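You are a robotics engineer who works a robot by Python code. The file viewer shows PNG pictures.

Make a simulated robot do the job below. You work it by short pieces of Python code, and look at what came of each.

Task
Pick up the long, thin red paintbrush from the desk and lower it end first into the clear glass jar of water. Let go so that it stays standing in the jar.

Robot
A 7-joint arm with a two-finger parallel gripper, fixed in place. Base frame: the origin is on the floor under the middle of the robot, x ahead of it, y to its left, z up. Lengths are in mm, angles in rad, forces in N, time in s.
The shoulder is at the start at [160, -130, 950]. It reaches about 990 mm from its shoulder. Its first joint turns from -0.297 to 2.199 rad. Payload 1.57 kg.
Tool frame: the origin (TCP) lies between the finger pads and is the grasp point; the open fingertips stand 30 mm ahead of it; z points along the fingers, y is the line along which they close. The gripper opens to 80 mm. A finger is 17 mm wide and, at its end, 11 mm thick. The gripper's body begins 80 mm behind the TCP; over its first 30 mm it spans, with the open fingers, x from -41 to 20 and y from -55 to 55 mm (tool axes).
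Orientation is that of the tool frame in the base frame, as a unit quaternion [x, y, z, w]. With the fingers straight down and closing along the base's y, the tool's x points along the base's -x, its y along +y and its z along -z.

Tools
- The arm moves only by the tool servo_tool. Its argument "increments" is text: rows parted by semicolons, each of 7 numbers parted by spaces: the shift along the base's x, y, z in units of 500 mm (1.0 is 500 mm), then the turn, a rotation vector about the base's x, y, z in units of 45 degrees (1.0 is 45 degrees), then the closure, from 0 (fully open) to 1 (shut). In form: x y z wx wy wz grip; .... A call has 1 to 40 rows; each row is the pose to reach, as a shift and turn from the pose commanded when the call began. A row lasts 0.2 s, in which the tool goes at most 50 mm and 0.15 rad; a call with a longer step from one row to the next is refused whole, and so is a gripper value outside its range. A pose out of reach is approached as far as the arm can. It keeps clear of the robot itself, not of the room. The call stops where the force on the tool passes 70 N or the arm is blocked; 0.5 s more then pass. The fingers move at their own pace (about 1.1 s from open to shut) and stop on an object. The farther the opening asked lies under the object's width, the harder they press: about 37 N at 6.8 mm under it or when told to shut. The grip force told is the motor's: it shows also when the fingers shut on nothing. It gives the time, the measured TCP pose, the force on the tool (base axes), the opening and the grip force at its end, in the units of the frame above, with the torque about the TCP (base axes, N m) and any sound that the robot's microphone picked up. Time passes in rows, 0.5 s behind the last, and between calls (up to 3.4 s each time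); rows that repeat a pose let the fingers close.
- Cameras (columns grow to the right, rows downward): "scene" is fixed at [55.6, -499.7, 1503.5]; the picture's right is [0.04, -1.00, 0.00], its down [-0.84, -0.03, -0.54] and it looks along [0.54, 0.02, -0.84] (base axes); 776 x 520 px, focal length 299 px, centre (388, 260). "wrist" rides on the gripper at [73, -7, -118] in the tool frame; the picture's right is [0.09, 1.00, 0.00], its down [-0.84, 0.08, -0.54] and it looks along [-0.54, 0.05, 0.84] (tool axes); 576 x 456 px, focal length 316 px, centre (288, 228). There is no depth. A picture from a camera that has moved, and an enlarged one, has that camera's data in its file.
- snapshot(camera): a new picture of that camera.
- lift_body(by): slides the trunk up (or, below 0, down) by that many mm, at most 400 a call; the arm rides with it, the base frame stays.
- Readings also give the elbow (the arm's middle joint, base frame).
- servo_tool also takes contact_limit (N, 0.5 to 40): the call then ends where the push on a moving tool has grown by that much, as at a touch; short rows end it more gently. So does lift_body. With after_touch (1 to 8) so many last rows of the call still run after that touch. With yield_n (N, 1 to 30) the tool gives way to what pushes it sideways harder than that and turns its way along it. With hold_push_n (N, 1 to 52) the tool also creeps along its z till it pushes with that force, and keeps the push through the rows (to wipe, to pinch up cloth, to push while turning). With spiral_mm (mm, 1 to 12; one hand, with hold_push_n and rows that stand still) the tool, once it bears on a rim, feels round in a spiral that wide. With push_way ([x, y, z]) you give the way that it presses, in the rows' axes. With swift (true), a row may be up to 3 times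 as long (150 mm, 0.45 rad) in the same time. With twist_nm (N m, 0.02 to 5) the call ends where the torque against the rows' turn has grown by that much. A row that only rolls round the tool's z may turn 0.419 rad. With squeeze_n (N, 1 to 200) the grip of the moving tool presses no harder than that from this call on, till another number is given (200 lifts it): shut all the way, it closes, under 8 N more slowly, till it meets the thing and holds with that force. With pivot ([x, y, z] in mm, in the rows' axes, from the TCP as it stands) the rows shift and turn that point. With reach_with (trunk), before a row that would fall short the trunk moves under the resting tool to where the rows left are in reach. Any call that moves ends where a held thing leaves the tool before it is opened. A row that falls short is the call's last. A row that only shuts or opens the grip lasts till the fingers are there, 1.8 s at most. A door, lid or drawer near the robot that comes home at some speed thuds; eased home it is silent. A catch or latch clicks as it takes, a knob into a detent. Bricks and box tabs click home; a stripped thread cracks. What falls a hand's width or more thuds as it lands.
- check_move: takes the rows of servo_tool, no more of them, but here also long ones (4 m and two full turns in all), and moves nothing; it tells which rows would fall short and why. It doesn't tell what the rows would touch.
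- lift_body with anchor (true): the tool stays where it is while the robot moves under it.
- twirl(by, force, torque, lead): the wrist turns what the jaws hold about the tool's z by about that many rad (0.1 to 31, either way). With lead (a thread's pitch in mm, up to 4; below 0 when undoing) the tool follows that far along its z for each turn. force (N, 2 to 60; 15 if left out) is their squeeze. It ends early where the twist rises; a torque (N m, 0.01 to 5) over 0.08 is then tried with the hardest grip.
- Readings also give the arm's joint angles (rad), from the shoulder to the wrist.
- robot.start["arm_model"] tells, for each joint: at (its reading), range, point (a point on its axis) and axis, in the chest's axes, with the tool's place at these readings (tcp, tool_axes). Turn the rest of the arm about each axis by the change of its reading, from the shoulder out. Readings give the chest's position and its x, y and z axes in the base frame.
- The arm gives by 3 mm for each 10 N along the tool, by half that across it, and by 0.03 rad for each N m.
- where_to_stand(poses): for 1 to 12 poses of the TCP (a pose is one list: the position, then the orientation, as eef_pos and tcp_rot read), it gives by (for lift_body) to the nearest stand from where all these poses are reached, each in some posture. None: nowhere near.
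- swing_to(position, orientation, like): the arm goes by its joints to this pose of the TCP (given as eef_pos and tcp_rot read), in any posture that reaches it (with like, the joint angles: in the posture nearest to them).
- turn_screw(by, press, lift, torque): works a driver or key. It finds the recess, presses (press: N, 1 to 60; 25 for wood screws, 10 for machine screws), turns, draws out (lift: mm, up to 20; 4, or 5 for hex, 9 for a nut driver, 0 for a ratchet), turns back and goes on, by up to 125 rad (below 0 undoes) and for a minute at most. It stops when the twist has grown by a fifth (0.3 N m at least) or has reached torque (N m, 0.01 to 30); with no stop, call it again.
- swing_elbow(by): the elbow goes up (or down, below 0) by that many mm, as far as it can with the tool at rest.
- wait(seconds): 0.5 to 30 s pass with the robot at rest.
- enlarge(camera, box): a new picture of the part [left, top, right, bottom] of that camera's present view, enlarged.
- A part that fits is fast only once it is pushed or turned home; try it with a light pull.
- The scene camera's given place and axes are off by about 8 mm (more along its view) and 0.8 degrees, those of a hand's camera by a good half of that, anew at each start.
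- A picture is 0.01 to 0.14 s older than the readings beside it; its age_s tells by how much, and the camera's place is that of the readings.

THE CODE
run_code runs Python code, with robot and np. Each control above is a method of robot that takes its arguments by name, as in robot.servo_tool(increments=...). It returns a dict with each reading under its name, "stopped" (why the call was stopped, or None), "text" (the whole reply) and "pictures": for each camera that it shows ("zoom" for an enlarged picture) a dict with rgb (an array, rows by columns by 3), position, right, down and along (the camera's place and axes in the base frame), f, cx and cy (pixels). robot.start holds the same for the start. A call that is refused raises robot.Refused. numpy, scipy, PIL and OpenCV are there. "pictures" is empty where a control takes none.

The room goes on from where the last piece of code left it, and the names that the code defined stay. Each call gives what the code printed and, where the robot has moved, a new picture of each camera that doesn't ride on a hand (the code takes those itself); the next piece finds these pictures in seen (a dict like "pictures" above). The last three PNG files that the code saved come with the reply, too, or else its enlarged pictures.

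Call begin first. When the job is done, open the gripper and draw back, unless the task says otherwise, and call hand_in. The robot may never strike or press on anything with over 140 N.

Request:
begin()

```text
The code runs in /workdir/runs/start0.
t: 0.0
eef_pos: [708.9, -35.3, 1118.5]
tcp_rot: [0.0, 1.0, 0.001, -0.001]
wrist_force: [-0.3, 0.3, 0.1]
torque: [0.0, 0.0, -0.01]
opening: 80.2
grasp_force: 0.0
joint angles: [-0.138, 0.421, 0.051, 1.143, -0.021, 1.58, 0.185]
elbow: [356.7, -99.2, 1301.6]
trunk travel left (down, up): [-525.0, 265.0]
chest position: [160.3, 0.0, 949.9]
chest axes: [[1.0, -0.0004, -0.0005], [0.0004, 1.0, -0.0003], [0.0005, 0.0003, 1.0]]
at 0 s; pictures: scene
```

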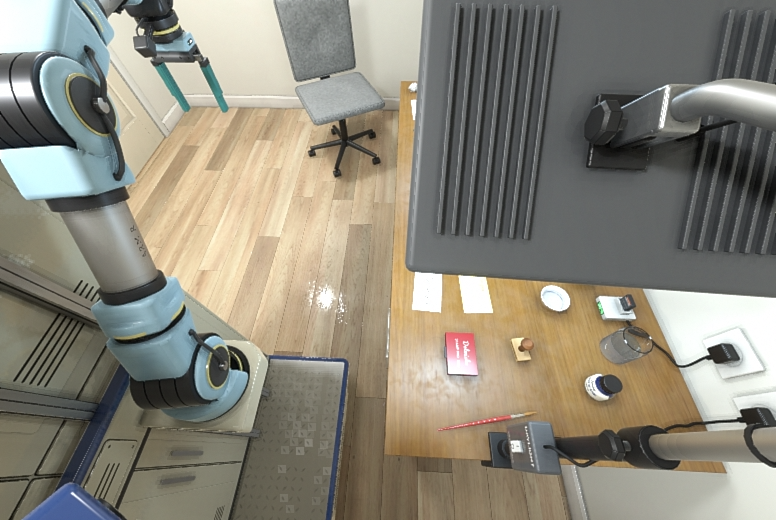

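```python
from PIL import Image
print({k:v for k,v in robot.start.items() if k not in('pictures',)})
p=robot.start['pictures']['scene']
print({k:v for k,v in p.items() if k!='rgb'})
r=robot.enlarge(camera='scene',box=[400,280,700,480])
Image.fromarray(r['pictures']['zoom']['rgb']).save('z1.png')
print({k:v for k,v in r['pictures']['zoom'].items() if k!='rgb'})
r=robot.snapshot(camera='wrist')
Image.fromarray(r['pictures']['wrist']['rgb']).save('w.png')
print({k:v for k,v in r['pictures']['wrist'].items() if k!='rgb'})
```

```text
{'stopped': None, 'text': 't: 0.0\neef_pos: [708.9, -35.3, 1118.5]\ntcp_rot: [0.0, 1.0, 0.001, -0.001]\nwrist_force: [-0.3, 0.3, 0.1]\ntorque: [0.0, 0.0, -0.01]\nopening: 80.2\ngrasp_force: 0.0\njoint angles: [-0.138, 0.421, 0.051, 1.143, -0.021, 1.58, 0.185]\nelbow: [356.7, -99.2, 1301.6]\ntrunk travel left (down, up): [-525.0, 265.0]\nchest position: [160.3, 0.0, 949.9]\nchest axes: [[1.0, -0.0004, -0.0005], [0.0004, 1.0, -0.0003], [0.0005, 0.0003, 1.0]]', 't': 0.0, 'eef_pos': [708.9, -35.3, 1118.5], 'tcp_rot': [0.0, 1.0, 0.001, -0.001], 'wrist_force': [-0.3, 0.3, 0.1], 'torque': [0.0, 0.0, -0.01], 'opening': 80.2, 'grasp_force': 0.0, 'joint angles': [-0.138, 0.421, 0.051, 1.143, -0.021, 1.58, 0.185], 'elbow': [356.7, -99.2, 1301.6], 'trunk travel left (down, up)': [-525.0, 265.0], 'chest position': [160.3, 0.0, 949.9], 'chest axes': [[1.0, -0.0004, -0.0005], [0.0004, 1.0, -0.0003], [0.0005, 0.0003, 1.0]], 'arm_model': {'at': [-0.13788, 0.41993, 0.05131, 1.14284, -0.02129, 1.57917, 0.18518], 'range': [[-0.2618, 2.16421], [-0.31416, 2.70526], [-2.56563, 2.56563], [0.03491, 2.56563], [-2.86234, 2.86234], [-2.00713, 2.00713], [-3.00197, 3.00197]], 'point': [[-0.5, -130.2, -99.6], [-0.5, -130.3, 0.4], [48.2, -123.5, 110.8], [196.9, -100.9, 352.5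], [309.1, -80.8, 392.5], [547.9, -36.2, 394.7], [547.9, -36.2, 324.7]], 'axis': [[0.0005, 0.0003, -1.0], [-0.1375, 0.9905, 0.0002], [0.4033, 0.0558, 0.9133], [-0.1837, 0.9828, 0.0211], [0.983, 0.1835, 0.0091], [-0.1835, 0.983, -0.0002], [0.0007, -0.0001, -1.0]], 'slides': [False, False, False, False, False, False, False], 'tcp': [548.0, -36.2, 169.7], 'tool_axes': [[-1.0, 0.0006, -0.0007], [0.0006, 1.0, -0.0001], [0.0007, -0.0001, -1.0]]}}
{'position': array([  55.6, -499.7, 1503.5]), 'right': array([ 0.038 , -0.9993,  0.    ]), 'down': array([-0.8423, -0.032 , -0.5381]), 'along': array([ 0.5377,  0.0205, -0.8429]), 'f': 299.2, 'cx': 388.0, 'cy': 260.0, 'age_s': 0.081}
{'position': array([  55.6, -499.7, 1503.5]), 'right': array([ 0.038 , -0.9993,  0.    ]), 'down': array([-0.8423, -0.032 , -0.5381]), 'along': array([ 0.5377,  0.0205, -0.8429]), 'f': 774.0, 'cx': -31.0, 'cy': -50.4, 'age_s': 0.081}
{'position': array([ 636.1,  -42.1, 1234.4]), 'right': array([-9.130e-02,  9.958e-01, -6.000e-04]), 'down': array([0.8371, 0.077 , 0.5416]), 'along': array([ 0.5394,  0.049 , -0.8406]), 'f': 316.2, 'cx': 288.0, 'cy': 228.0, 'age_s': 0.055}
at 0 s; pictures: z1.png, w.png
```

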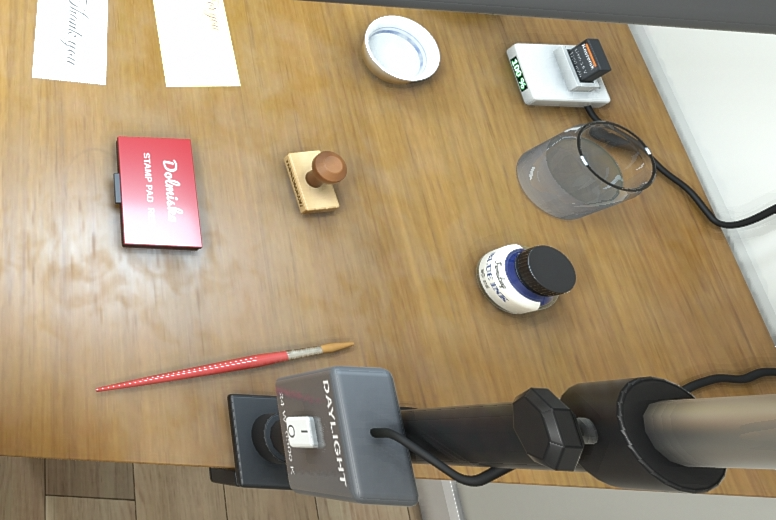

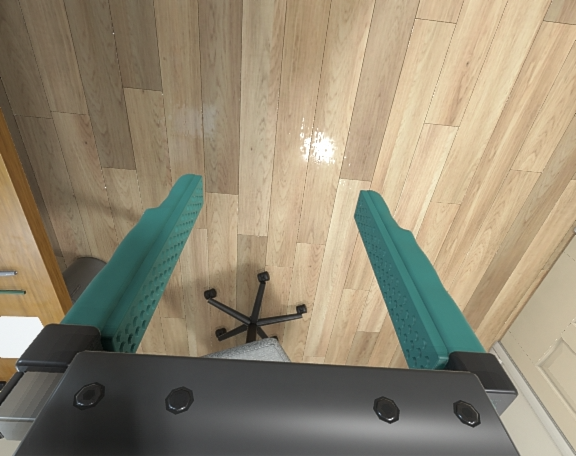

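```python
from scipy.spatial.transform import Rotation as R
import cv2
np.set_printoptions(precision=3,suppress=True)
S={'last':robot.start}
def pose():
    r=S['last']; return np.array(r['eef_pos'],float),R.from_quat(r['tcp_rot'])
def rows_to(p,rot,g,step=35,astep=0.11,p0=None,r0=None,hold=0):
    if p0 is None: p0,r0=pose()
    d=np.array(p,float)-p0; w=(rot*r0.inv()).as_rotvec()
    n=int(max(1,np.ceil(np.linalg.norm(d)/step),np.ceil(np.linalg.norm(w)/astep)))
    rows=[list(d*(i/n)/500)+list(w*(i/n)/(np.pi/4))+[g] for i in range(1,n+1)]
    rows+= [rows[-1]]*hold
    return rows
def fmt(rows): return '; '.join(' '.join('%.5f'%v for v in r) for r in rows)
def brief(r):
    print({k:r.get(k) for k in ('stopped','t','eef_pos','tcp_rot','wrist_force','torque','opening','grasp_force','joint angles','elbow','chest position')})
    for l in r['text'].split('\n'):
        if any(s in l.lower() for s in('sound','short','stop','hear','micro')): print('  >>',l)
def go(p,rot,g,step=35,astep=0.11,hold=0,**kw):
    r=robot.servo_tool(increments=fmt(rows_to(p,rot,g,step,astep,hold=hold)),**kw); S['last']=r; brief(r); return r
def chk(p,rot,g=0,**kw):
    r=robot.check_move(increments=fmt(rows_to(p,rot,g,**kw))); print(r['text']); return r
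def frame(z,x):
    z=np.array(z,float); z/=np.linalg.norm(z); x=np.array(x,float); x-=z*(x@z); x/=np.linalg.norm(x)
    return R.from_matrix(np.c_[x,np.cross(z,x),z])
P={}
def snap(name,cam='wrist',up=2):
    c=robot.snapshot(camera=cam)['pictures'][cam]; P[name]=c
    im=Image.fromarray(c['rgb']); im.resize((im.width*up,im.height*up),Image.LANCZOS).save(name+'.png'); return c
def zoom(name,cam,box):
    c=robot.enlarge(camera=cam,box=box)['pictures']['zoom']; P[name]=c
    Image.fromarray(c['rgb']).save(name+'.png'); return c
def ray(c,u,v):
    d=np.array(c['along'])+(u-c['cx'])/c['f']*np.array(c['right'])+(v-c['cy'])/c['f']*np.array(c['down'])
    return np.array(c['position'],float),d/np.linalg.norm(d)
def onz(c,u,v,z):
    o,d=ray(c,u,v); return o+d*(z-o[2])/d[2]
def proj(c,p):
    d=np.array(p,float)-c['position']; a=d@c['along']
    return np.array([c['cx']+c['f']*(d@c['right'])/a,c['cy']+c['f']*(d@c['down'])/a])
def tri(obs):
    A=np.zeros((3,3));b=np.zeros(3);rs=[]
    for c,u,v in obs:
        o,d=ray(c,u,v);M=np.eye(3)-np.outer(d,d);A+=M;b+=M@o;rs.append((o,M))
    p=np.linalg.solve(A,b); return p,np.array([np.linalg.norm(M@(p-o)) for o,M in rs])
P['s0']=robot.start['pictures']['scene']
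zoom('sz0','scene',[400,280,700,480])
a=np.radians(30)
Rv=frame([0,-np.sin(a),-np.cos(a)],[0,1,0])
chk([560,-300,1050],Rv)
```

```text
every row is in reach
at 0 s; pictures: scene, sz0.png
```

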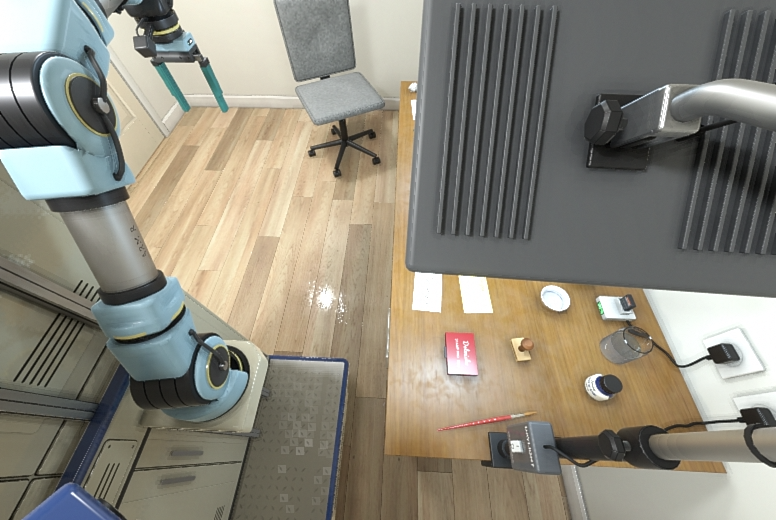

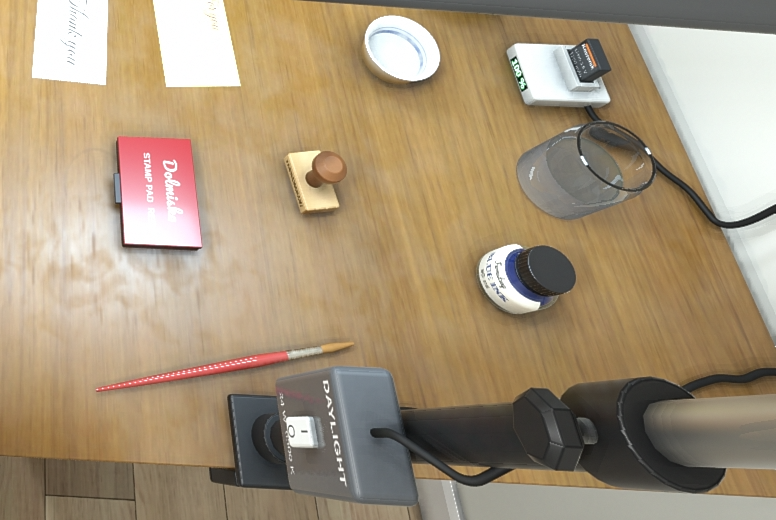

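```python
go([560,-300,1050],Rv,0)
snap('w1')
```

```text
{'stopped': None, 't': 3.7, 'eef_pos': [562.0, -300.4, 1049.1], 'tcp_rot': [0.683, 0.682, -0.186, 0.184], 'wrist_force': [-0.5, 0.0, 0.5], 'torque': [0.0, 0.02, 0.0], 'opening': 80.2, 'grasp_force': 0.0, 'joint angles': [0.023, 0.054, -0.12, 1.923, -0.572, 1.152, 1.663], 'elbow': [221.1, -139.2, 1349.9], 'chest position': [160.2, -0.1, 949.7]}
at 4 s; pictures: scene, w1.png
```

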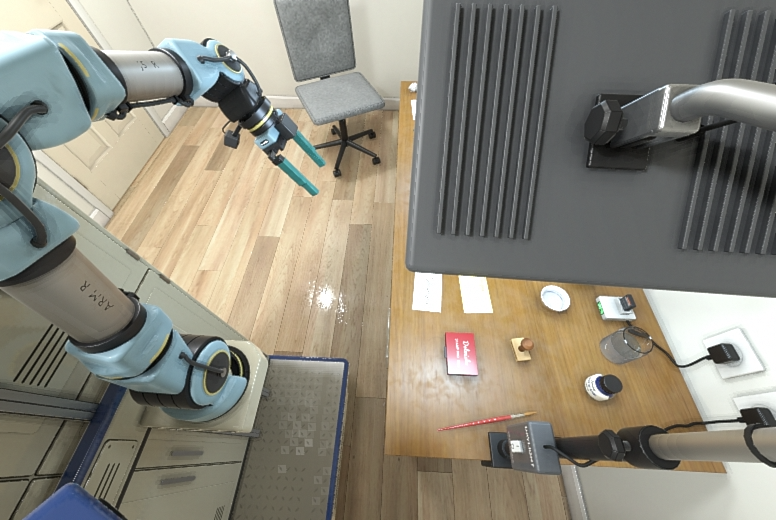

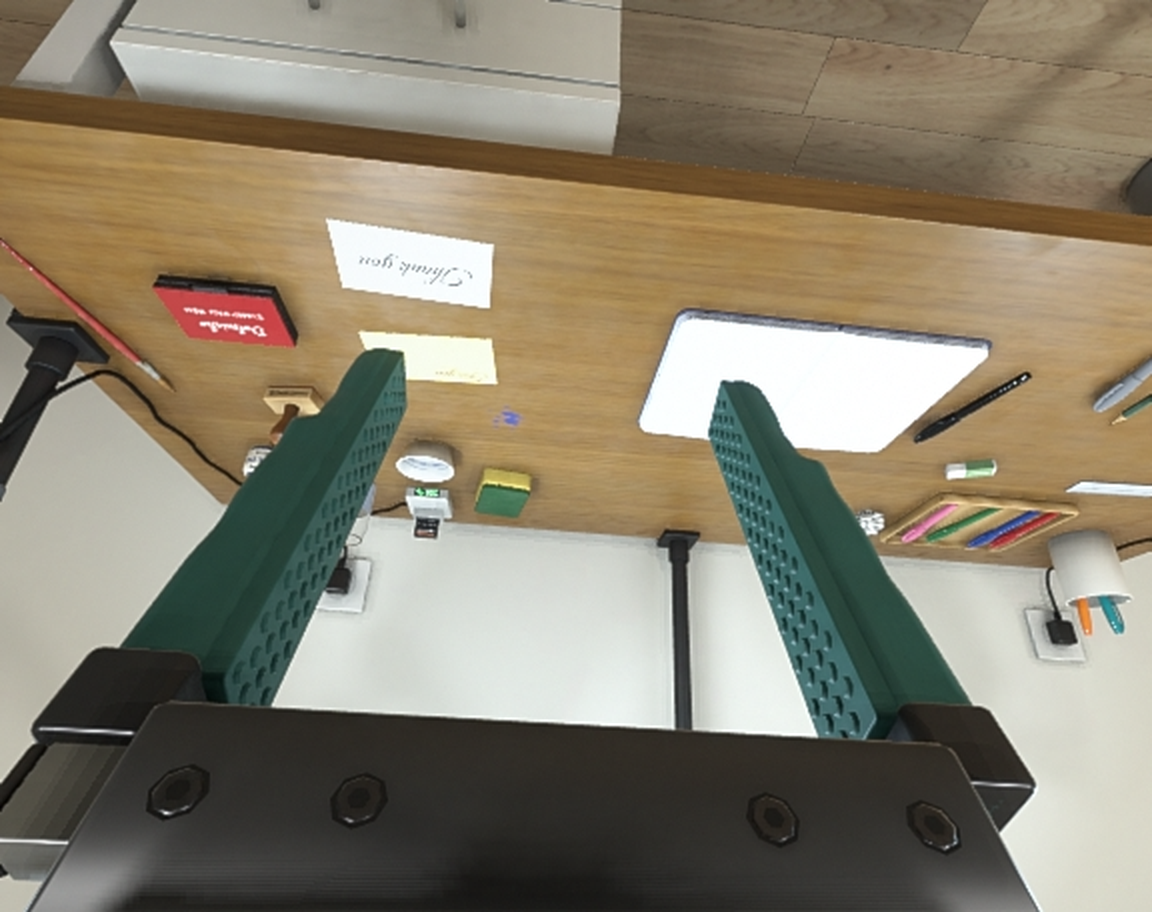

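```python
sz=P['sz0'];w=P['w1']
print(tri([(sz,33,77),(w,327/2,219/2)]))
print(tri([(sz,106,84),(w,342/2,287/2)]))
print(tri([(sz,354,344),(w,175/2,390/2)]))
print(tri([(sz,166,86),(w,359/2,331/2)]))
print(tri([(sz,122,246),(w,153/2,286/2)]))
a=np.radians(75)
Rv2=frame([-0.3,-np.sin(a),-np.cos(a)],[0,0,-1])
chk([520,-330,1100],Rv2)
```

```text
(array([ 376.756, -548.762,  743.833]), array([8.502, 8.502]))
(array([ 370.185, -624.509,  745.777]), array([9.035, 9.035]))
(array([ 134.71 , -824.841,  748.376]), array([9.897, 9.897]))
(array([ 370.538, -687.242,  744.9  ]), array([8.935, 8.935]))
(array([ 209.249, -629.197,  757.292]), array([6.755, 6.755]))
every row is in reach
at 4 s; pictures: scene
```

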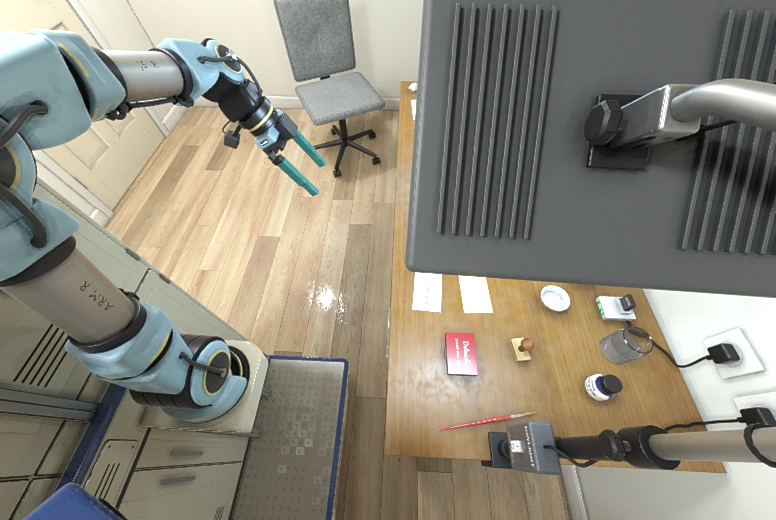

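```python
go([520,-330,1100],Rv2,0)
c=snap('w2')
Image.fromarray(c['rgb'][::-1,::-1]).resize((1152,912),Image.LANCZOS).save('w2.png')
```

```text
{'stopped': None, 't': 5.7, 'eef_pos': [519.7, -330.2, 1101.8], 'tcp_rot': [0.638, 0.468, -0.491, 0.365], 'wrist_force': [0.1, -0.2, -0.7], 'torque': [-0.01, 0.0, -0.01], 'opening': 80.2, 'grasp_force': 0.0, 'joint angles': [-0.051, 0.182, -0.037, 2.023, -1.175, 1.656, 2.269], 'elbow': [270.4, -126.3, 1340.1], 'chest position': [160.1, -0.1, 949.8]}
at 6 s; pictures: scene, w2.png
```

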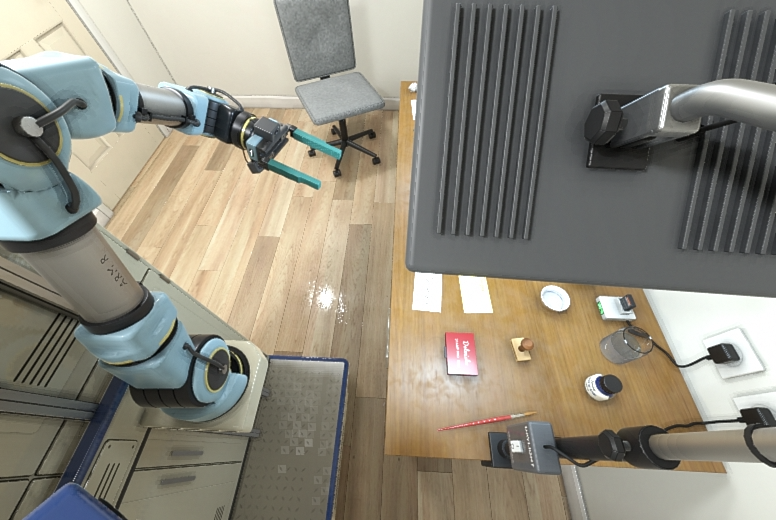

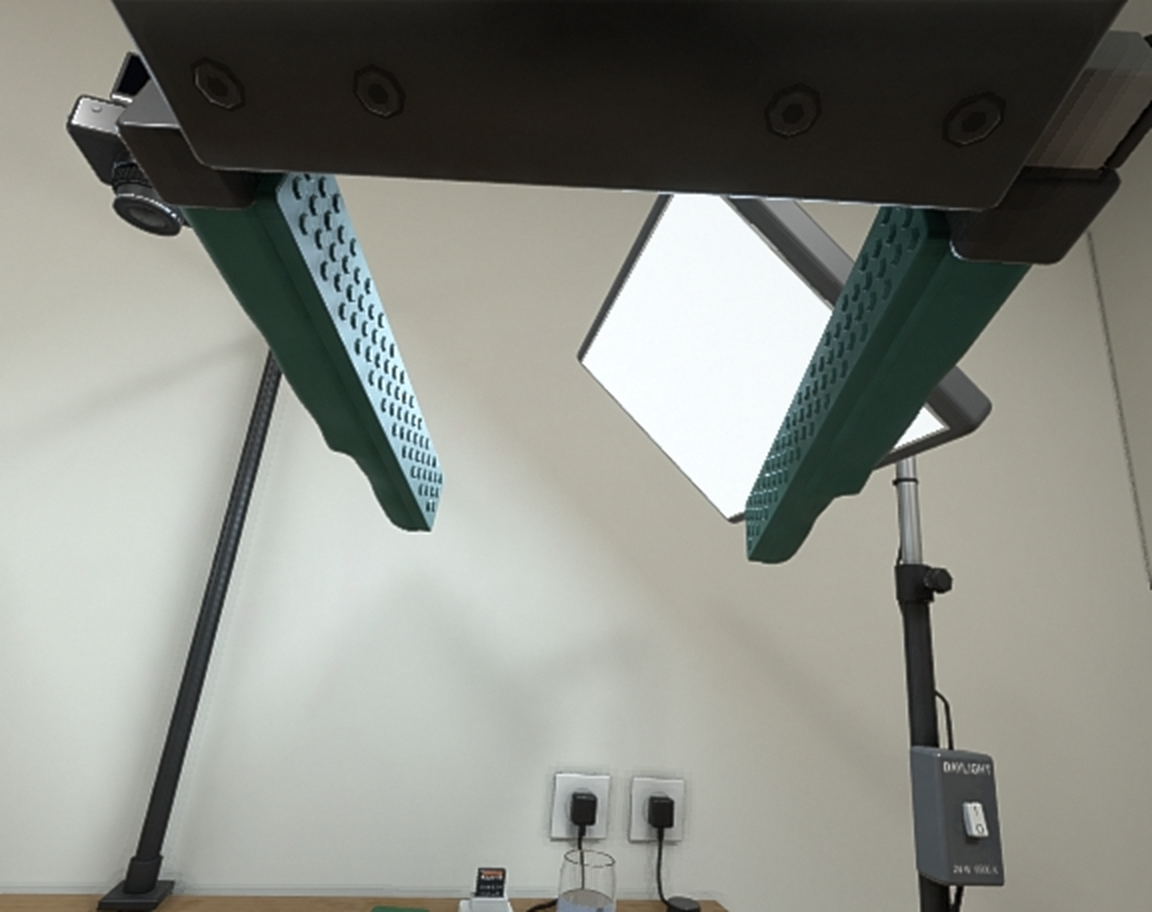

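```python
s=P['s0'];w2=P['w2']
def fl(u,v): return (576-u/2,456-v/2)
pc=tri([(s,407,266),(w2,*fl(988,405))]);print('panel corner',pc)
o,d=ray(w2,*fl(730,520)); print('far corner', o+d*(pc[0][2]-20-o[2])/d[2], o+d*(pc[0][0]-o[0])/d[0])
o,d=ray(w2,*fl(580,358)); print([o+d*(y-o[1])/d[1] for y in(-800,-850)])
print('switch',tri([(sz,302,432),(w2,*fl(975,820))]))
print('box top corner',tri([(sz,338,369),(w2,*fl(937,752))]))
print('box top corner2',tri([(sz,352,500),(w2,*fl(994,760))]))
print('box bot corner',tri([(sz,277,380),(w2,*fl(942,884))]))
print('knob',tri([(sz,545,430),(w2,*fl(940,580))]))
print('jar rim',tri([(sz,616,156),(w2,*fl(587,859))]))
print('brush',onz(sz,354,344,748),onz(sz,96,390,748))
print('jar base',onz(sz,560,178,745))
```

```text
panel corner (array([ 204.526, -507.984, 1246.844]), array([8.511, 8.511]))
far corner [ 206.134 -833.057 1226.844] [ 204.526 -835.998 1227.625]
[array([ 404.64 , -800.   , 1371.635]), array([ 392.38 , -850.   , 1397.745])]
switch (array([  63.809, -689.699,  964.652]), array([7.818, 7.818]))
box top corner (array([  92.037, -695.895, 1015.599]), array([9.09, 9.09]))
box top corner2 (array([  33.6  , -692.744, 1011.254]), array([7.822, 7.822]))
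box bot corner (array([  94.383, -697.419,  915.669]), array([6.94, 6.94]))
knob (array([  61.824, -704.633, 1167.105]), array([8.696, 8.696]))
jar rim (array([  283.208, -1050.952,   837.055]), array([5.836, 5.836]))
brush [ 141.761 -833.034  748.   ] [  98.122 -605.999  748.   ]
jar base [  296.518 -1069.111   745.   ]
at 6 s; pictures: none, as the robot has not moved
```

```python
zoom('hand','scene',[170,80,360,210])
am=robot.start['arm_model']
q0=np.array(am['at']);PT=np.array(am['point']);AX=np.array(am['axis']);AX/=np.linalg.norm(AX,axis=1)[:,None]
RG=np.array(am['range'])
def fk(q,chest):
    Rr=np.eye(3);t=np.zeros(3);pts=[]
    for i in range(7):
        pts.append(Rr@PT[i]+t)
        Ri=R.from_rotvec(AX[i]*(q[i]-q0[i])).as_matrix()
        t=t+Rr@(PT[i]-Ri@PT[i]);Rr=Rr@Ri
    tcp=Rr@np.array(am['tcp'])+t
    return np.array(pts)+chest,tcp+chest,R.from_matrix(Rr@np.array(am['tool_axes']).T)
l=S['last'];print(fk(l['joint angles'],np.array(l['chest position']))[:2],l['eef_pos'])
from scipy.optimize import least_squares
def ik(p,rot,chest,qi):
    def f(q):
        pts,t,r=fk(q,chest); return np.r_[(t-p),300*(r*rot.inv()).as_rotvec(),2*(q-qi),10*q[2]]
    s=least_squares(f,np.clip(qi,RG[:,0]+1e-3,RG[:,1]-1e-3),bounds=(RG[:,0],RG[:,1])); return s.x,np.linalg.norm(s.fun[:6])
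bd=np.array([141.8-98.1,-833+606,0]);bd/=np.linalg.norm(bd)
def Rg(al,bd=bd):
    a=np.radians(al); return frame(bd*np.sin(a)+np.array([0,0,-np.cos(a)]),-bd)
for cz in(950,850,780):
    ch=np.array([160,0,cz])
    for p in([110,-670,775],[130,-520,900]):
        q,e=ik(np.array(p),Rg(25),ch,np.array([1.6,.5,0,1.8,0,1,0.]));print(cz,p,q,e,fk(q,ch)[0][[3,5]].round())
```

```text
(array([[ 159.6  , -130.3  ,  850.2  ],
       [ 159.594, -130.404,  950.2  ],
       [ 181.333, -129.261, 1069.079],
       [ 270.515, -126.228, 1339.41 ],
       [ 385.73 , -124.786, 1303.127],
       [ 581.502, -122.852, 1159.291],
       [ 561.679, -187.609, 1141.582]]), array([ 517.902, -331.022, 1102.322])) [519.7, -330.2, 1101.8]
950 [110, -670, 775] [ 1.874  0.56   0.189  2.084  0.458  0.105 -0.8  ] 0.23052460533950683 [[  93. -368. 1271.]
 [  92. -577.  979.]]
950 [130, -520, 900] [ 1.725  0.005 -0.004  2.44   0.479  0.317 -0.776] 0.09279793094150258 [[ 153. -171. 1353.]
 [ 112. -427. 1104.]]
850 [110, -670, 775] [ 1.744  0.362  0.029  2.028  0.377  0.361 -0.666] 0.061843920387690994 [[ 129. -307. 1213.]
 [  92. -577.  979.]]
850 [130, -520, 900] [ 1.714 -0.162 -0.014  2.272  0.241  0.631 -0.514] 0.034944899202039144 [[ 162. -104. 1254.]
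 [ 112. -427. 1104.]]
780 [110, -670, 775] [ 1.729  0.259  0.01   1.948  0.273  0.537 -0.546] 0.03483871750175145 [[ 137. -269. 1160.]
 [  92. -577.  979.]]
780 [130, -520, 900] [ 1.712 -0.222 -0.014  2.12   0.189  0.839 -0.443] 0.024910392861228963 [[ 166.  -80. 1182.]
 [ 112. -427. 1104.]]
at 6 s; pictures: hand.png
```

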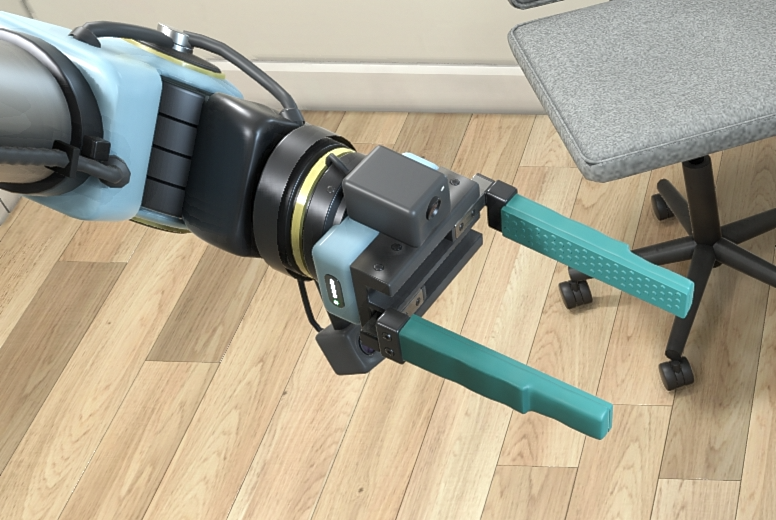

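```python
r=robot.lift_body(by=-140);S['last']=r;brief(r)
R1=frame([0.2,-np.sin(np.radians(28)),-np.cos(np.radians(28))],[-0.5,1,0])
chk([400,-480,920],R1)
go([400,-480,920],R1,0)
snap('w3')
```

```text
{'stopped': None, 't': 8.0, 'eef_pos': [518.8, -329.4, 962.8], 'tcp_rot': [0.637, 0.468, -0.491, 0.365], 'wrist_force': [-0.2, -0.6, -0.1], 'torque': [0.0, 0.04, 0.0], 'opening': 80.2, 'grasp_force': 0.0, 'joint angles': [-0.045, 0.183, -0.03, 2.023, -1.176, 1.66, 2.269], 'elbow': [272.0, -128.4, 1198.2], 'chest position': [160.6, -0.6, 809.2]}
every row is in reach
{'stopped': None, 't': 10.5, 'eef_pos': [401.5, -481.0, 918.3], 'tcp_rot': [0.503, 0.824, -0.152, 0.211], 'wrist_force': [-0.7, -0.4, -0.1], 'torque': [0.01, 0.03, 0.01], 'opening': 80.2, 'grasp_force': 0.1, 'joint angles': [0.079, -0.232, -0.695, 2.135, -0.501, 0.744, 0.595], 'elbow': [97.4, -150.4, 1209.9], 'chest position': [160.4, -0.7, 809.2]}
at 11 s; pictures: scene, w3.png
```

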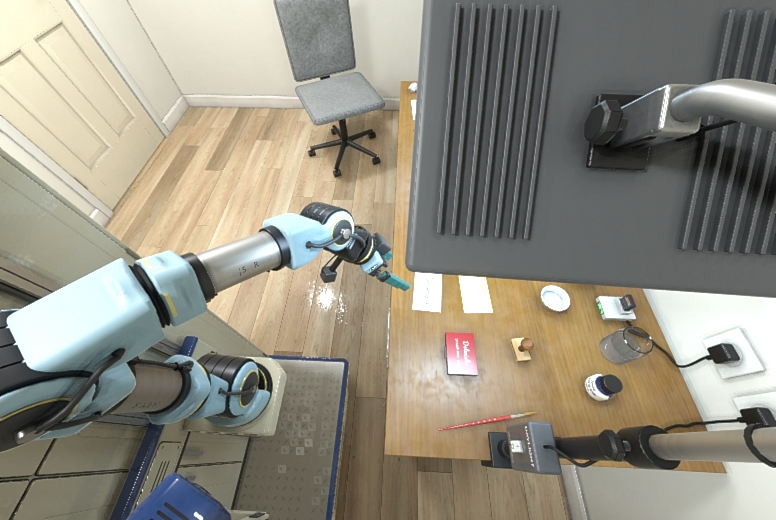

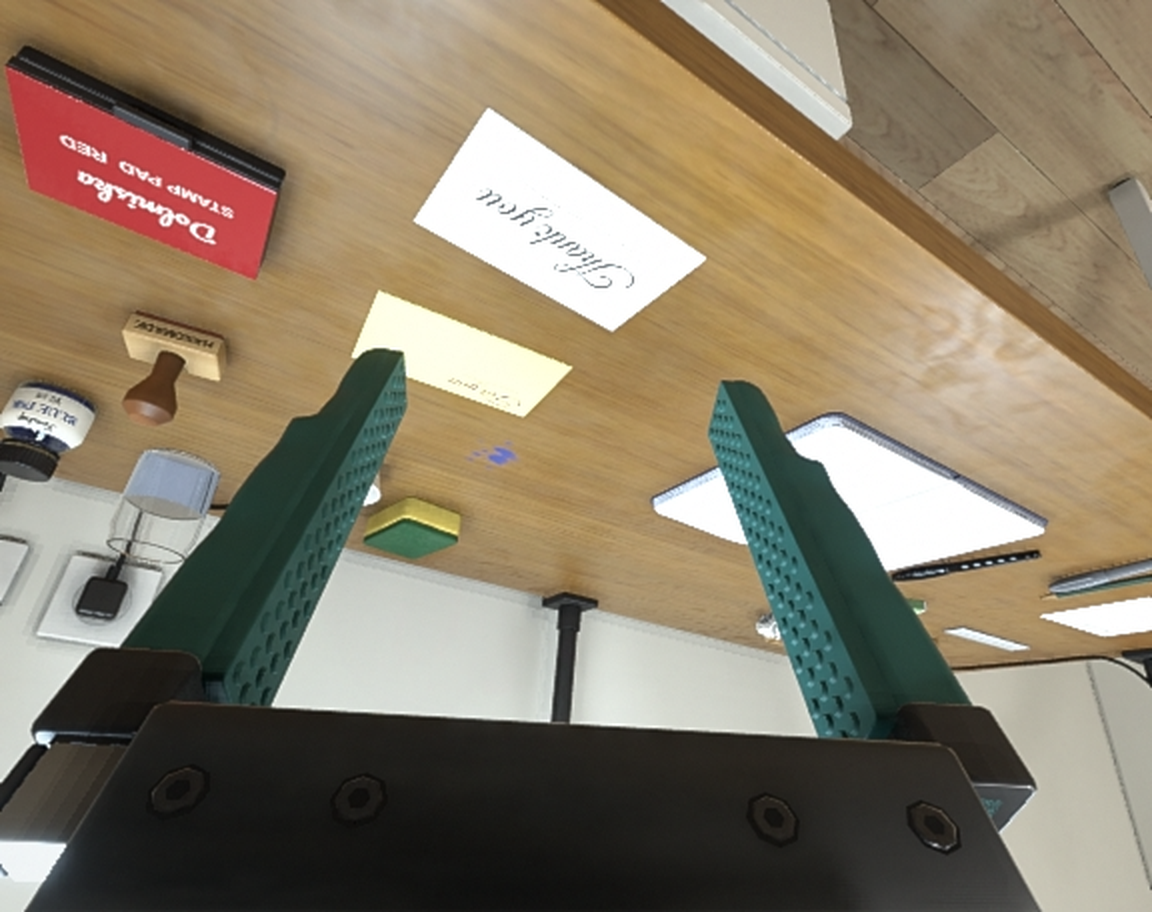

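```python
R2=frame([0.0,-np.sin(np.radians(28)),-np.cos(np.radians(28))],[0,1,0])
chk([290,-620,870],R2)
go([290,-620,870],R2,0)
snap('w4')
```

```text
every row is in reach
{'stopped': None, 't': 12.9, 'eef_pos': [287.9, -619.8, 871.2], 'tcp_rot': [0.686, 0.687, -0.168, 0.171], 'wrist_force': [0.3, -0.2, -0.5], 'torque': [0.0, -0.02, 0.04], 'opening': 80.2, 'grasp_force': 0.0, 'joint angles': [0.295, 0.157, -1.052, 1.986, 0.035, 0.607, 0.239], 'elbow': [231.9, -188.9, 1204.9], 'chest position': [160.4, -0.9, 809.0]}
at 13 s; pictures: scene, w4.png
```

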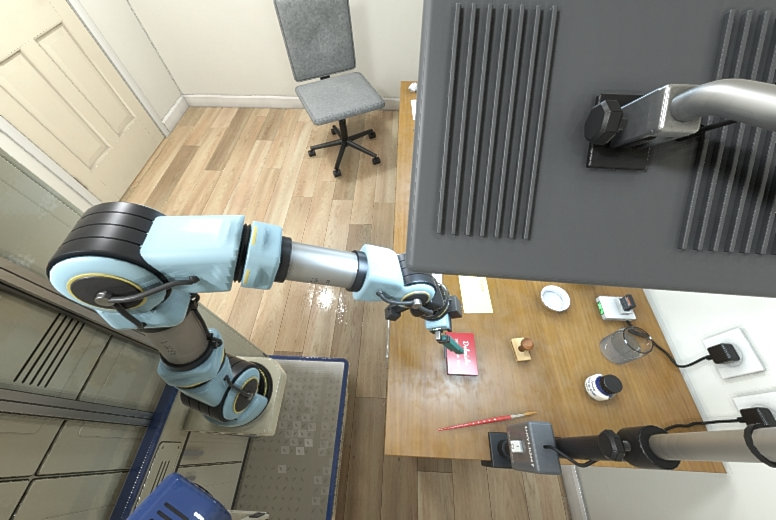

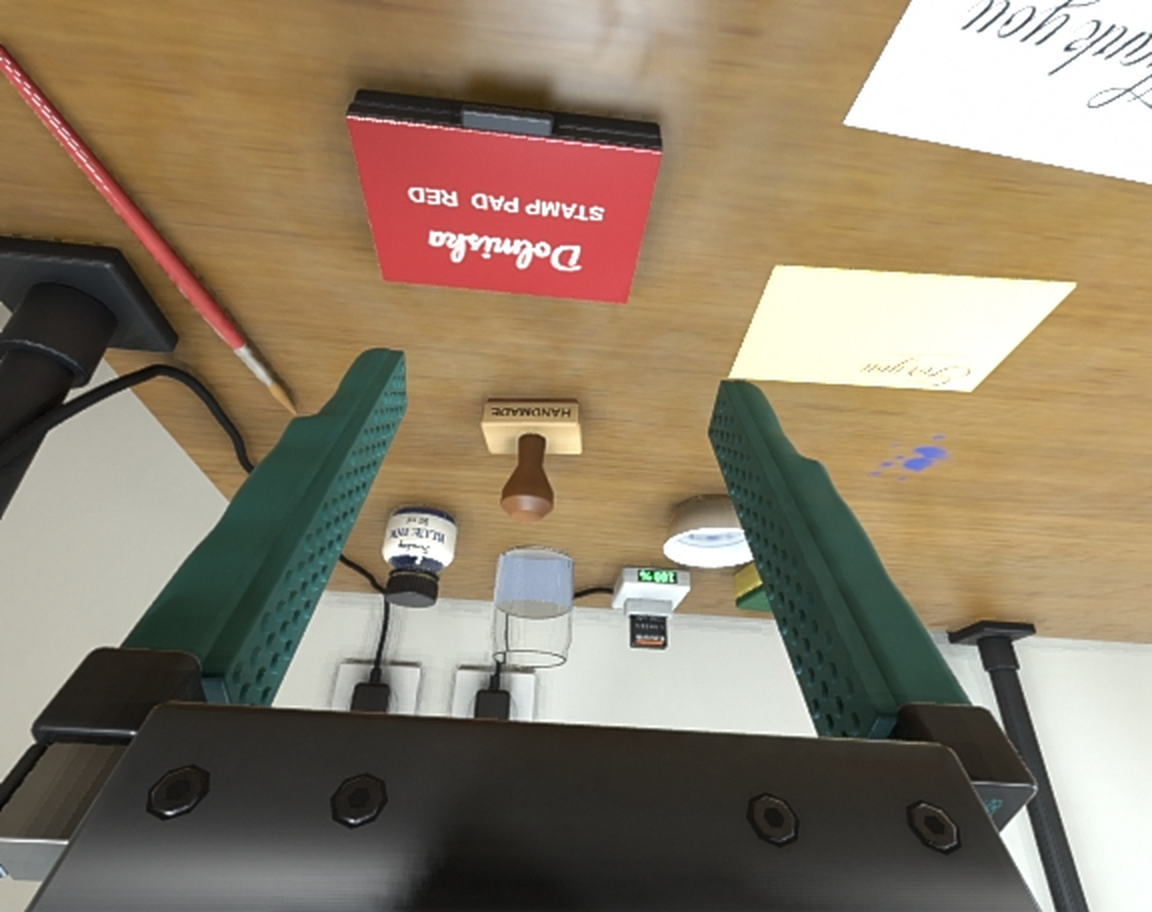

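```python
zoom('w4z','wrist',[180,240,360,360])
chk([110,-590,850],Rg(25))
go([110,-590,850],Rg(25),0)
snap('w5')
```

```text
every row is in reach
{'stopped': None, 't': 14.7, 'eef_pos': [110.1, -589.0, 849.7], 'tcp_rot': [0.622, 0.753, -0.139, 0.166], 'wrist_force': [0.2, -0.7, -0.6], 'torque': [-0.02, -0.02, 0.0], 'opening': 80.2, 'grasp_force': 0.1, 'joint angles': [0.679, 0.052, -1.107, 2.108, 0.358, 0.632, -0.644], 'elbow': [169.9, -179.6, 1211.4], 'chest position': [160.3, -0.8, 809.1]}
at 15 s; pictures: scene, w4z.png, w5.png
```

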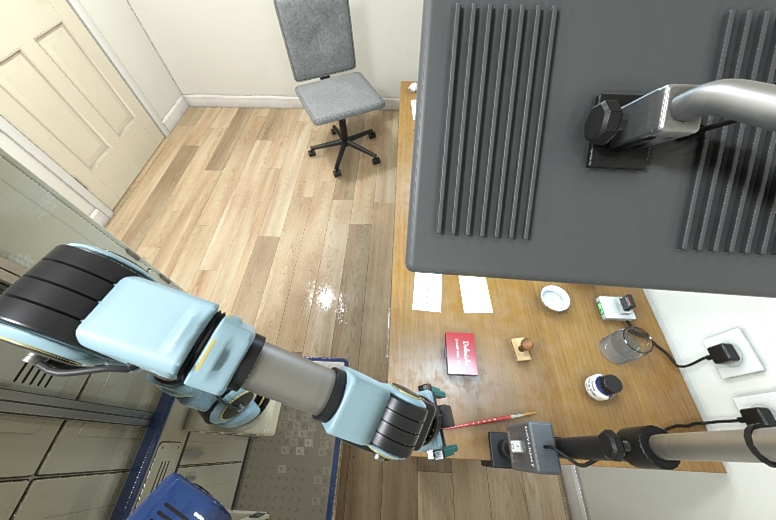

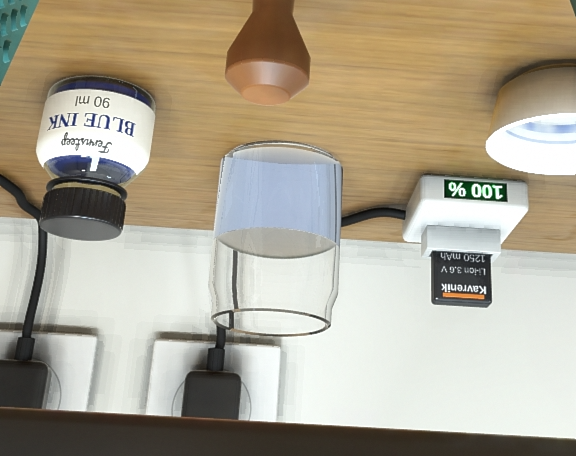

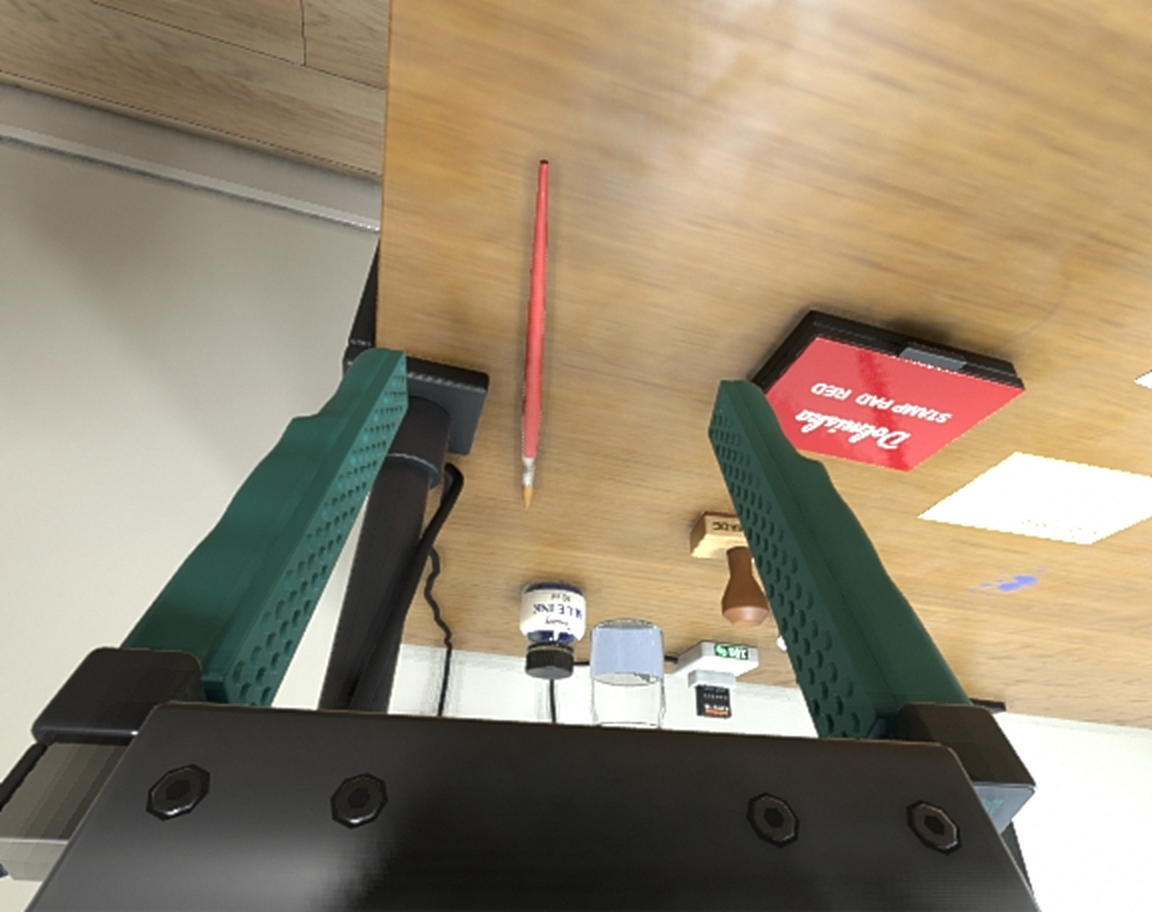

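```python
zoom('w5z','wrist',[170,65,420,265])
h=lambda n,u,v:(n,u/2,v/2)
F={
'A1':[h('w1',327,219),h('w3',489,108),('sz0',33,77)],
'A2':[h('w1',342,287),h('w3',414,220),h('w4',844,124),('sz0',106,84)],
'A3':[h('w1',494,244),h('w3',706,258)],
'A4':[h('w1',490,308),h('w3',613,331)],
'B1':[h('w1',359,331),h('w3',379,291),h('w4',775,265),h('w5',1016,452),('sz0',166,86)],
'B2':[h('w4',729,378),h('w5',918,517),('sz0',241,85)],
'B3':[h('w1',493,339),h('w3',572,367),h('w4',1077,283)],
'B4':[h('w1',497,383),h('w3',524,416),h('w4',972,391),h('w5',1089,543)],
'P1':[h('w1',153,286),h('w3',6,66),h('w4',347,115),h('w5',817,336),('sz0',122,246)],
'P2':[h('w3',30,189),h('w4',384,280),('sz0',202,247)],
'P3':[h('w1',294,347),h('w3',256,278),h('w4',627,303),h('w5',908,471),('sz0',191,139)],
'P4':[h('w3',277,193),h('w4',662,153),h('w5',1024,391),('sz0',117,137)],
'tip':[h('w1',175,390),h('w4',297,415),h('w5',527,508),('sz0',354,344)],
'fer':[h('w4',240,347),h('w5',530,457),('sz0',288,355)],
'end':[h('w5',544,161),('sz0',96,390)],
'rim':[('w4z',271,322),('sz0',616,156),('w2',*fl(587,859)),h('w3',145,551)],
'sw':[('sz0',302,432),('w2',*fl(975,820))],
'boxbot':[('sz0',277,380),('w2',*fl(942,884))],
'boxtop':[('sz0',338,369),('w2',*fl(937,752))],
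'panel':[('s0',407,266),('w2',*fl(988,405))],
'clamp':[('sz0',229,395),h('w5',487,388)],
}
def corr(n,x,c=None):
    c=dict(P[n] if c is None else c); M=np.c_[c['right'],c['down'],c['along']]
    k=x[6:12] if n[0]=='s' else x[:6]
    M2=M@R.from_rotvec(k[3:]).as_matrix()
    c['position']=np.array(c['position'])+M@k[:3];c['right'],c['down'],c['along']=M2.T
    return c
def BA(F,extra=None):
    names=list(F)
    x0=np.r_[np.zeros(12),np.concatenate([tri([(P[n],u,v) for n,u,v in F[k]])[0] for k in names])]
    def f(x):
        C={n:corr(n,x) for n in P};res=[]
        pts=dict(zip(names,x[12:].reshape(-1,3)))
        for k in names:
            for n,u,v in F[k]:
                res+=list((proj(C[n],pts[k])-[u,v])*(316/C[n]['f'])/0.8)
        res+=list(x[:3]/3)+list(x[3:6]/0.006)+list(x[6:9]/7)+list(x[9:12]/0.012)
        zz=np.array([pts[k][2] for k in names if k[0] in 'AB']);res+=list((zz-zz.mean())/0.5)
        if extra: res+=extra(pts,x)
        return np.array(res)
    s=least_squares(f,x0,loss='soft_l1',x_scale=np.r_[[1]*3,[.002]*3,[1]*3,[.002]*3,np.ones(len(x0)-12)])
    print('cam',s.x[:12],'rms',np.sqrt(np.mean(s.fun**2)))
    pts=dict(zip(names,s.x[12:].reshape(-1,3)))
    for k in names: print(k,pts[k].round(1))
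    return s.x[:12],pts
X,pts=BA(F)
```

```text
cam [ -2.192   1.659  -6.99   -0.002   0.012   0.001 -11.266  11.698   7.623
   0.006  -0.004  -0.004] rms 0.5895545453866825
A1 [ 376.1 -538.2  747.4]
A2 [ 370.4 -613.9  747.4]
A3 [ 502.2 -548.   747.3]
A4 [ 497.5 -624.3  747.4]
B1 [ 370.6 -675.8  747.3]
B2 [ 375.2 -752.7  747.4]
B3 [ 497.8 -670.1  747.3]
B4 [ 501.9 -745.5  747.6]
P1 [ 211.9 -620.5  760.7]
P2 [ 211.6 -690.4  761. ]
P3 [ 310.8 -689.6  762.1]
P4 [ 311.1 -621.3  761.6]
tip [ 140.  -812.5  753.2]
fer [ 129.  -755.   752.4]
end [  96.3 -592.5  743.3]
rim [  285.3 -1033.2   836.5]
sw [  66.6 -679.6  964.4]
boxbot [  97.  -687.2  915.7]
boxtop [  94.5 -685.9 1014.2]
panel [ 202.6 -500.  1244. ]
clamp [  96.9 -700.4  754.9]
at 15 s; pictures: w5z.png
```

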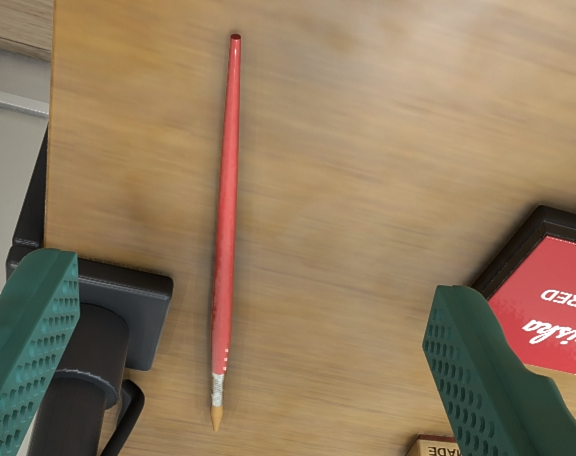

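```python
c=corr('w5',X);p_,r_=pose()
for pt in([8,-40,30],[-8,-40,30],[8,40,30],[-8,40,30]):
    print(pt,2*proj(P['w5'],p_+r_.apply(pt)),2*proj(c,p_+r_.apply(pt)))
E=onz(c,272,80.5,749);T=onz(c,263.5,254,752.5);print(E,T,np.linalg.norm(T-E))
bd=(T-E)*[1,1,0];bd/=np.linalg.norm(bd);print(bd)
RG_=Rg(22,bd);zt=RG_.apply([0,0,1])
Gp=E+bd*78;Gp[2]=751
print(Gp)
go(Gp-zt*30+[0,0,35],RG_,0.6,step=20,hold=2)
snap('w6')
zoom('s6','scene',[400,370,580,490])
```

```text
[8, -40, 30] [419.91  343.179] [426.811 339.9  ]
[-8, -40, 30] [422.353 399.597] [428.492 394.318]
[8, 40, 30] [733.136 369.999] [726.862 366.042]
[-8, 40, 30] [719.77  423.718] [714.014 417.659]
[  95.699 -588.87   749.   ] [ 140.332 -813.494  752.5  ] 229.0415778853242
[ 0.195 -0.981  0.   ]
[ 110.901 -665.375  751.   ]
{'stopped': None, 't': 15.9, 'eef_pos': [108.6, -656.9, 813.0], 'tcp_rot': [0.623, 0.759, -0.119, 0.147], 'wrist_force': [0.0, 0.3, 0.2], 'torque': [0.01, 0.01, 0.0], 'opening': 32.2, 'grasp_force': 0.0, 'joint angles': [0.937, 0.372, -0.972, 1.932, 0.717, 0.757, -0.923], 'elbow': [234.6, -284.6, 1176.8], 'chest position': [160.4, -0.6, 809.1]}
at 16 s; pictures: scene, w6.png, s6.png
```

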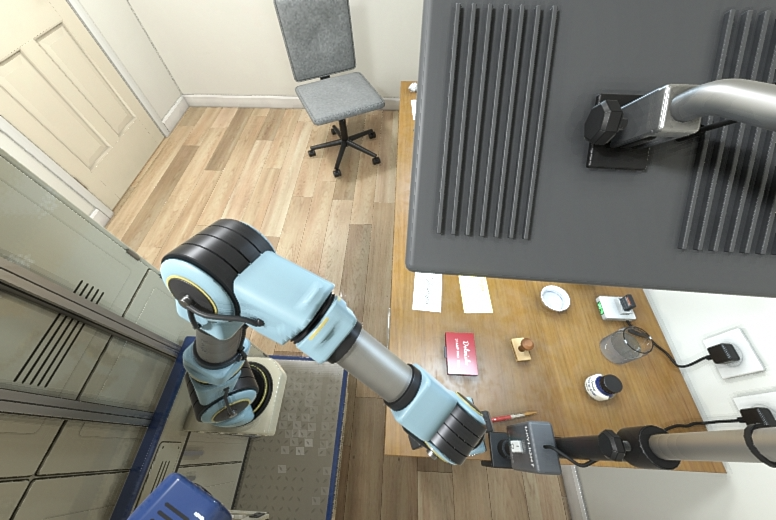

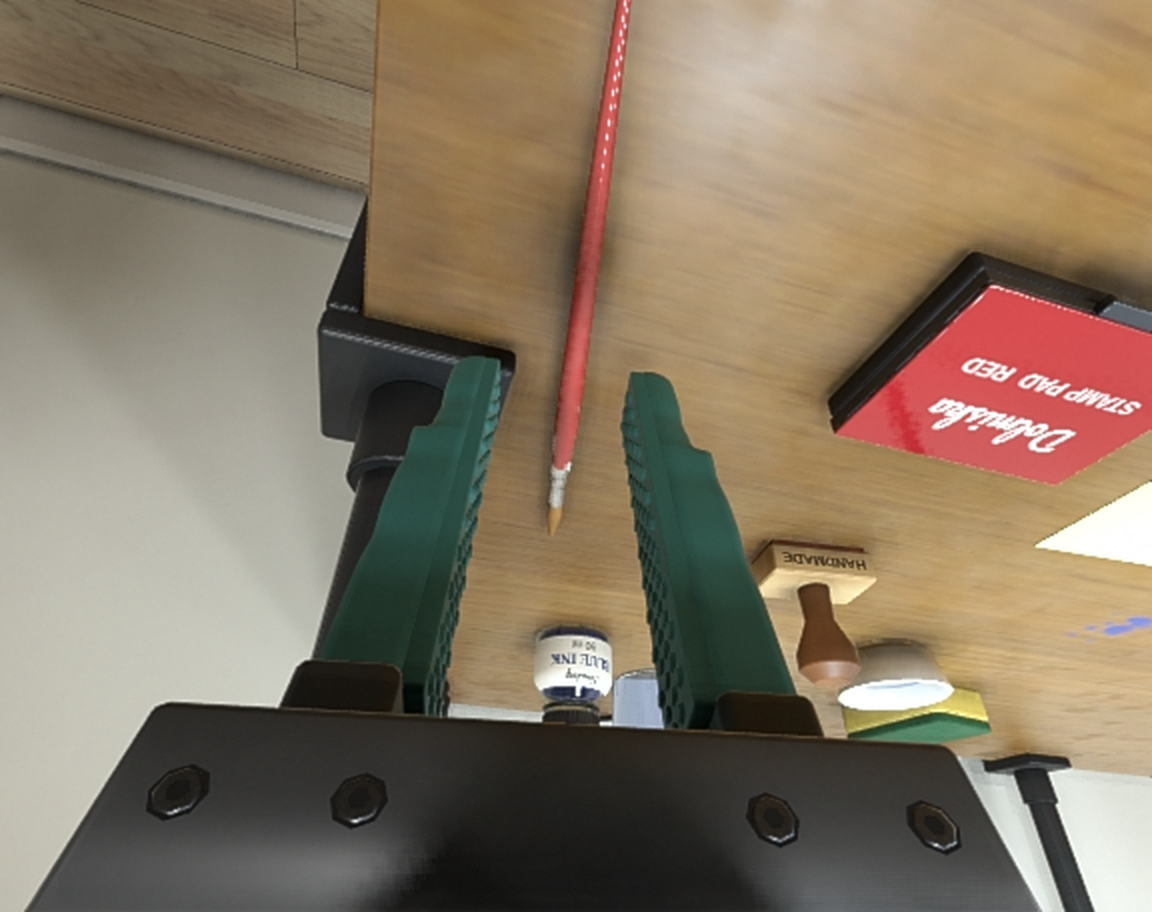

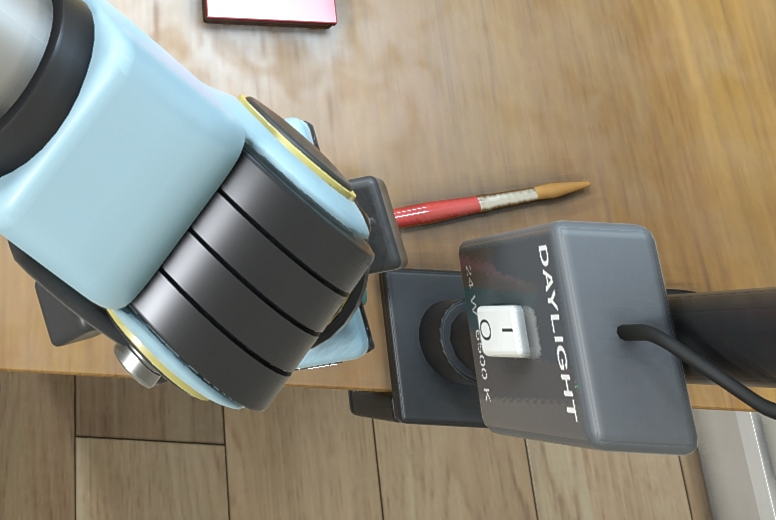

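```python
F['tip'].append(h('w6',552,535));F['fer'].append(h('w6',562,465));F['P1'].append(h('w6',991,285));F['P2'].append(h('w6',833,432));F['P3'].append(h('w6',1059,484));F['B1'].append(h('w6',1152,481)) if False else None
F['B2'].append(h('w6',1034,546));F['tip'].append(('s6',591,184));F['fer'].append(('s6',479,205))
p6,r6=pose()
def extra(pts,x):
    c=corr('w6',x);res=[]
    for (y,u,v) in[(-40.9,403,352),(40.9,722,381),(-16.9,499,360),(16.9,631,373)]:
        e=(proj(c,p6+r6.apply([7.5,y,29.5]))-[u/2,v/2]); res+=[e[0]/0.4,e[1]/3]
    res+=[(pts['end'][2]-pts['A1'][2]-2.5)/1.5]
    return res
X,pts=BA(F,extra)
c=corr('w6',X)
dz=pts['A1'][2]
for uv in[(623,0),(602,170),(582,320),(562,465),(552,535)]:
    q=onz(c,uv[0]/2,uv[1]/2,dz+3.5);print(q,r6.inv().apply(q-p6))
```

```text
cam [ 2.438 -0.076 -2.658  0.002  0.011 -0.001 -7.311  6.977 15.3    0.001
 -0.007 -0.002] rms 0.7545087987910009
A1 [ 380.6 -538.8  742. ]
A2 [ 375.  -615.8  742.1]
A3 [ 506.7 -548.2  742. ]
A4 [ 501.9 -624.4  742.1]
B1 [ 375.  -676.9  742. ]
B2 [ 379.3 -753.4  742. ]
B3 [ 502.3 -671.7  741.9]
B4 [ 505.8 -746.   742.2]
P1 [ 216.2 -621.4  756.2]
P2 [ 215.9 -691.   756.1]
P3 [ 315.1 -689.7  757.4]
P4 [ 315.4 -622.1  756.8]
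tip [ 144.6 -813.3  747.8]
fer [ 133.5 -755.7  747.2]
end [ 100.4 -590.3  743.9]
rim [  289.8 -1033.1   831.2]
sw [  72.4 -680.5  962.4]
boxbot [ 102.5 -687.9  914.1]
boxtop [ 100.4 -686.8 1011.8]
panel [ 209.2 -502.7 1240.1]
clamp [ 101.6 -701.1  750.1]
[ 100.663 -592.435  745.496] [85.217  4.642 38.627]
[ 108.205 -628.12   745.496] [51.356  5.067 52.175]
[ 118.068 -677.     745.496] [ 5.058  5.188 70.696]
[ 133.748 -756.103  745.496] [-69.816   5.109 100.649]
[ 145.569 -816.613  745.496] [-127.058    4.878  123.548]
at 16 s; pictures: none, as the robot has not moved
```

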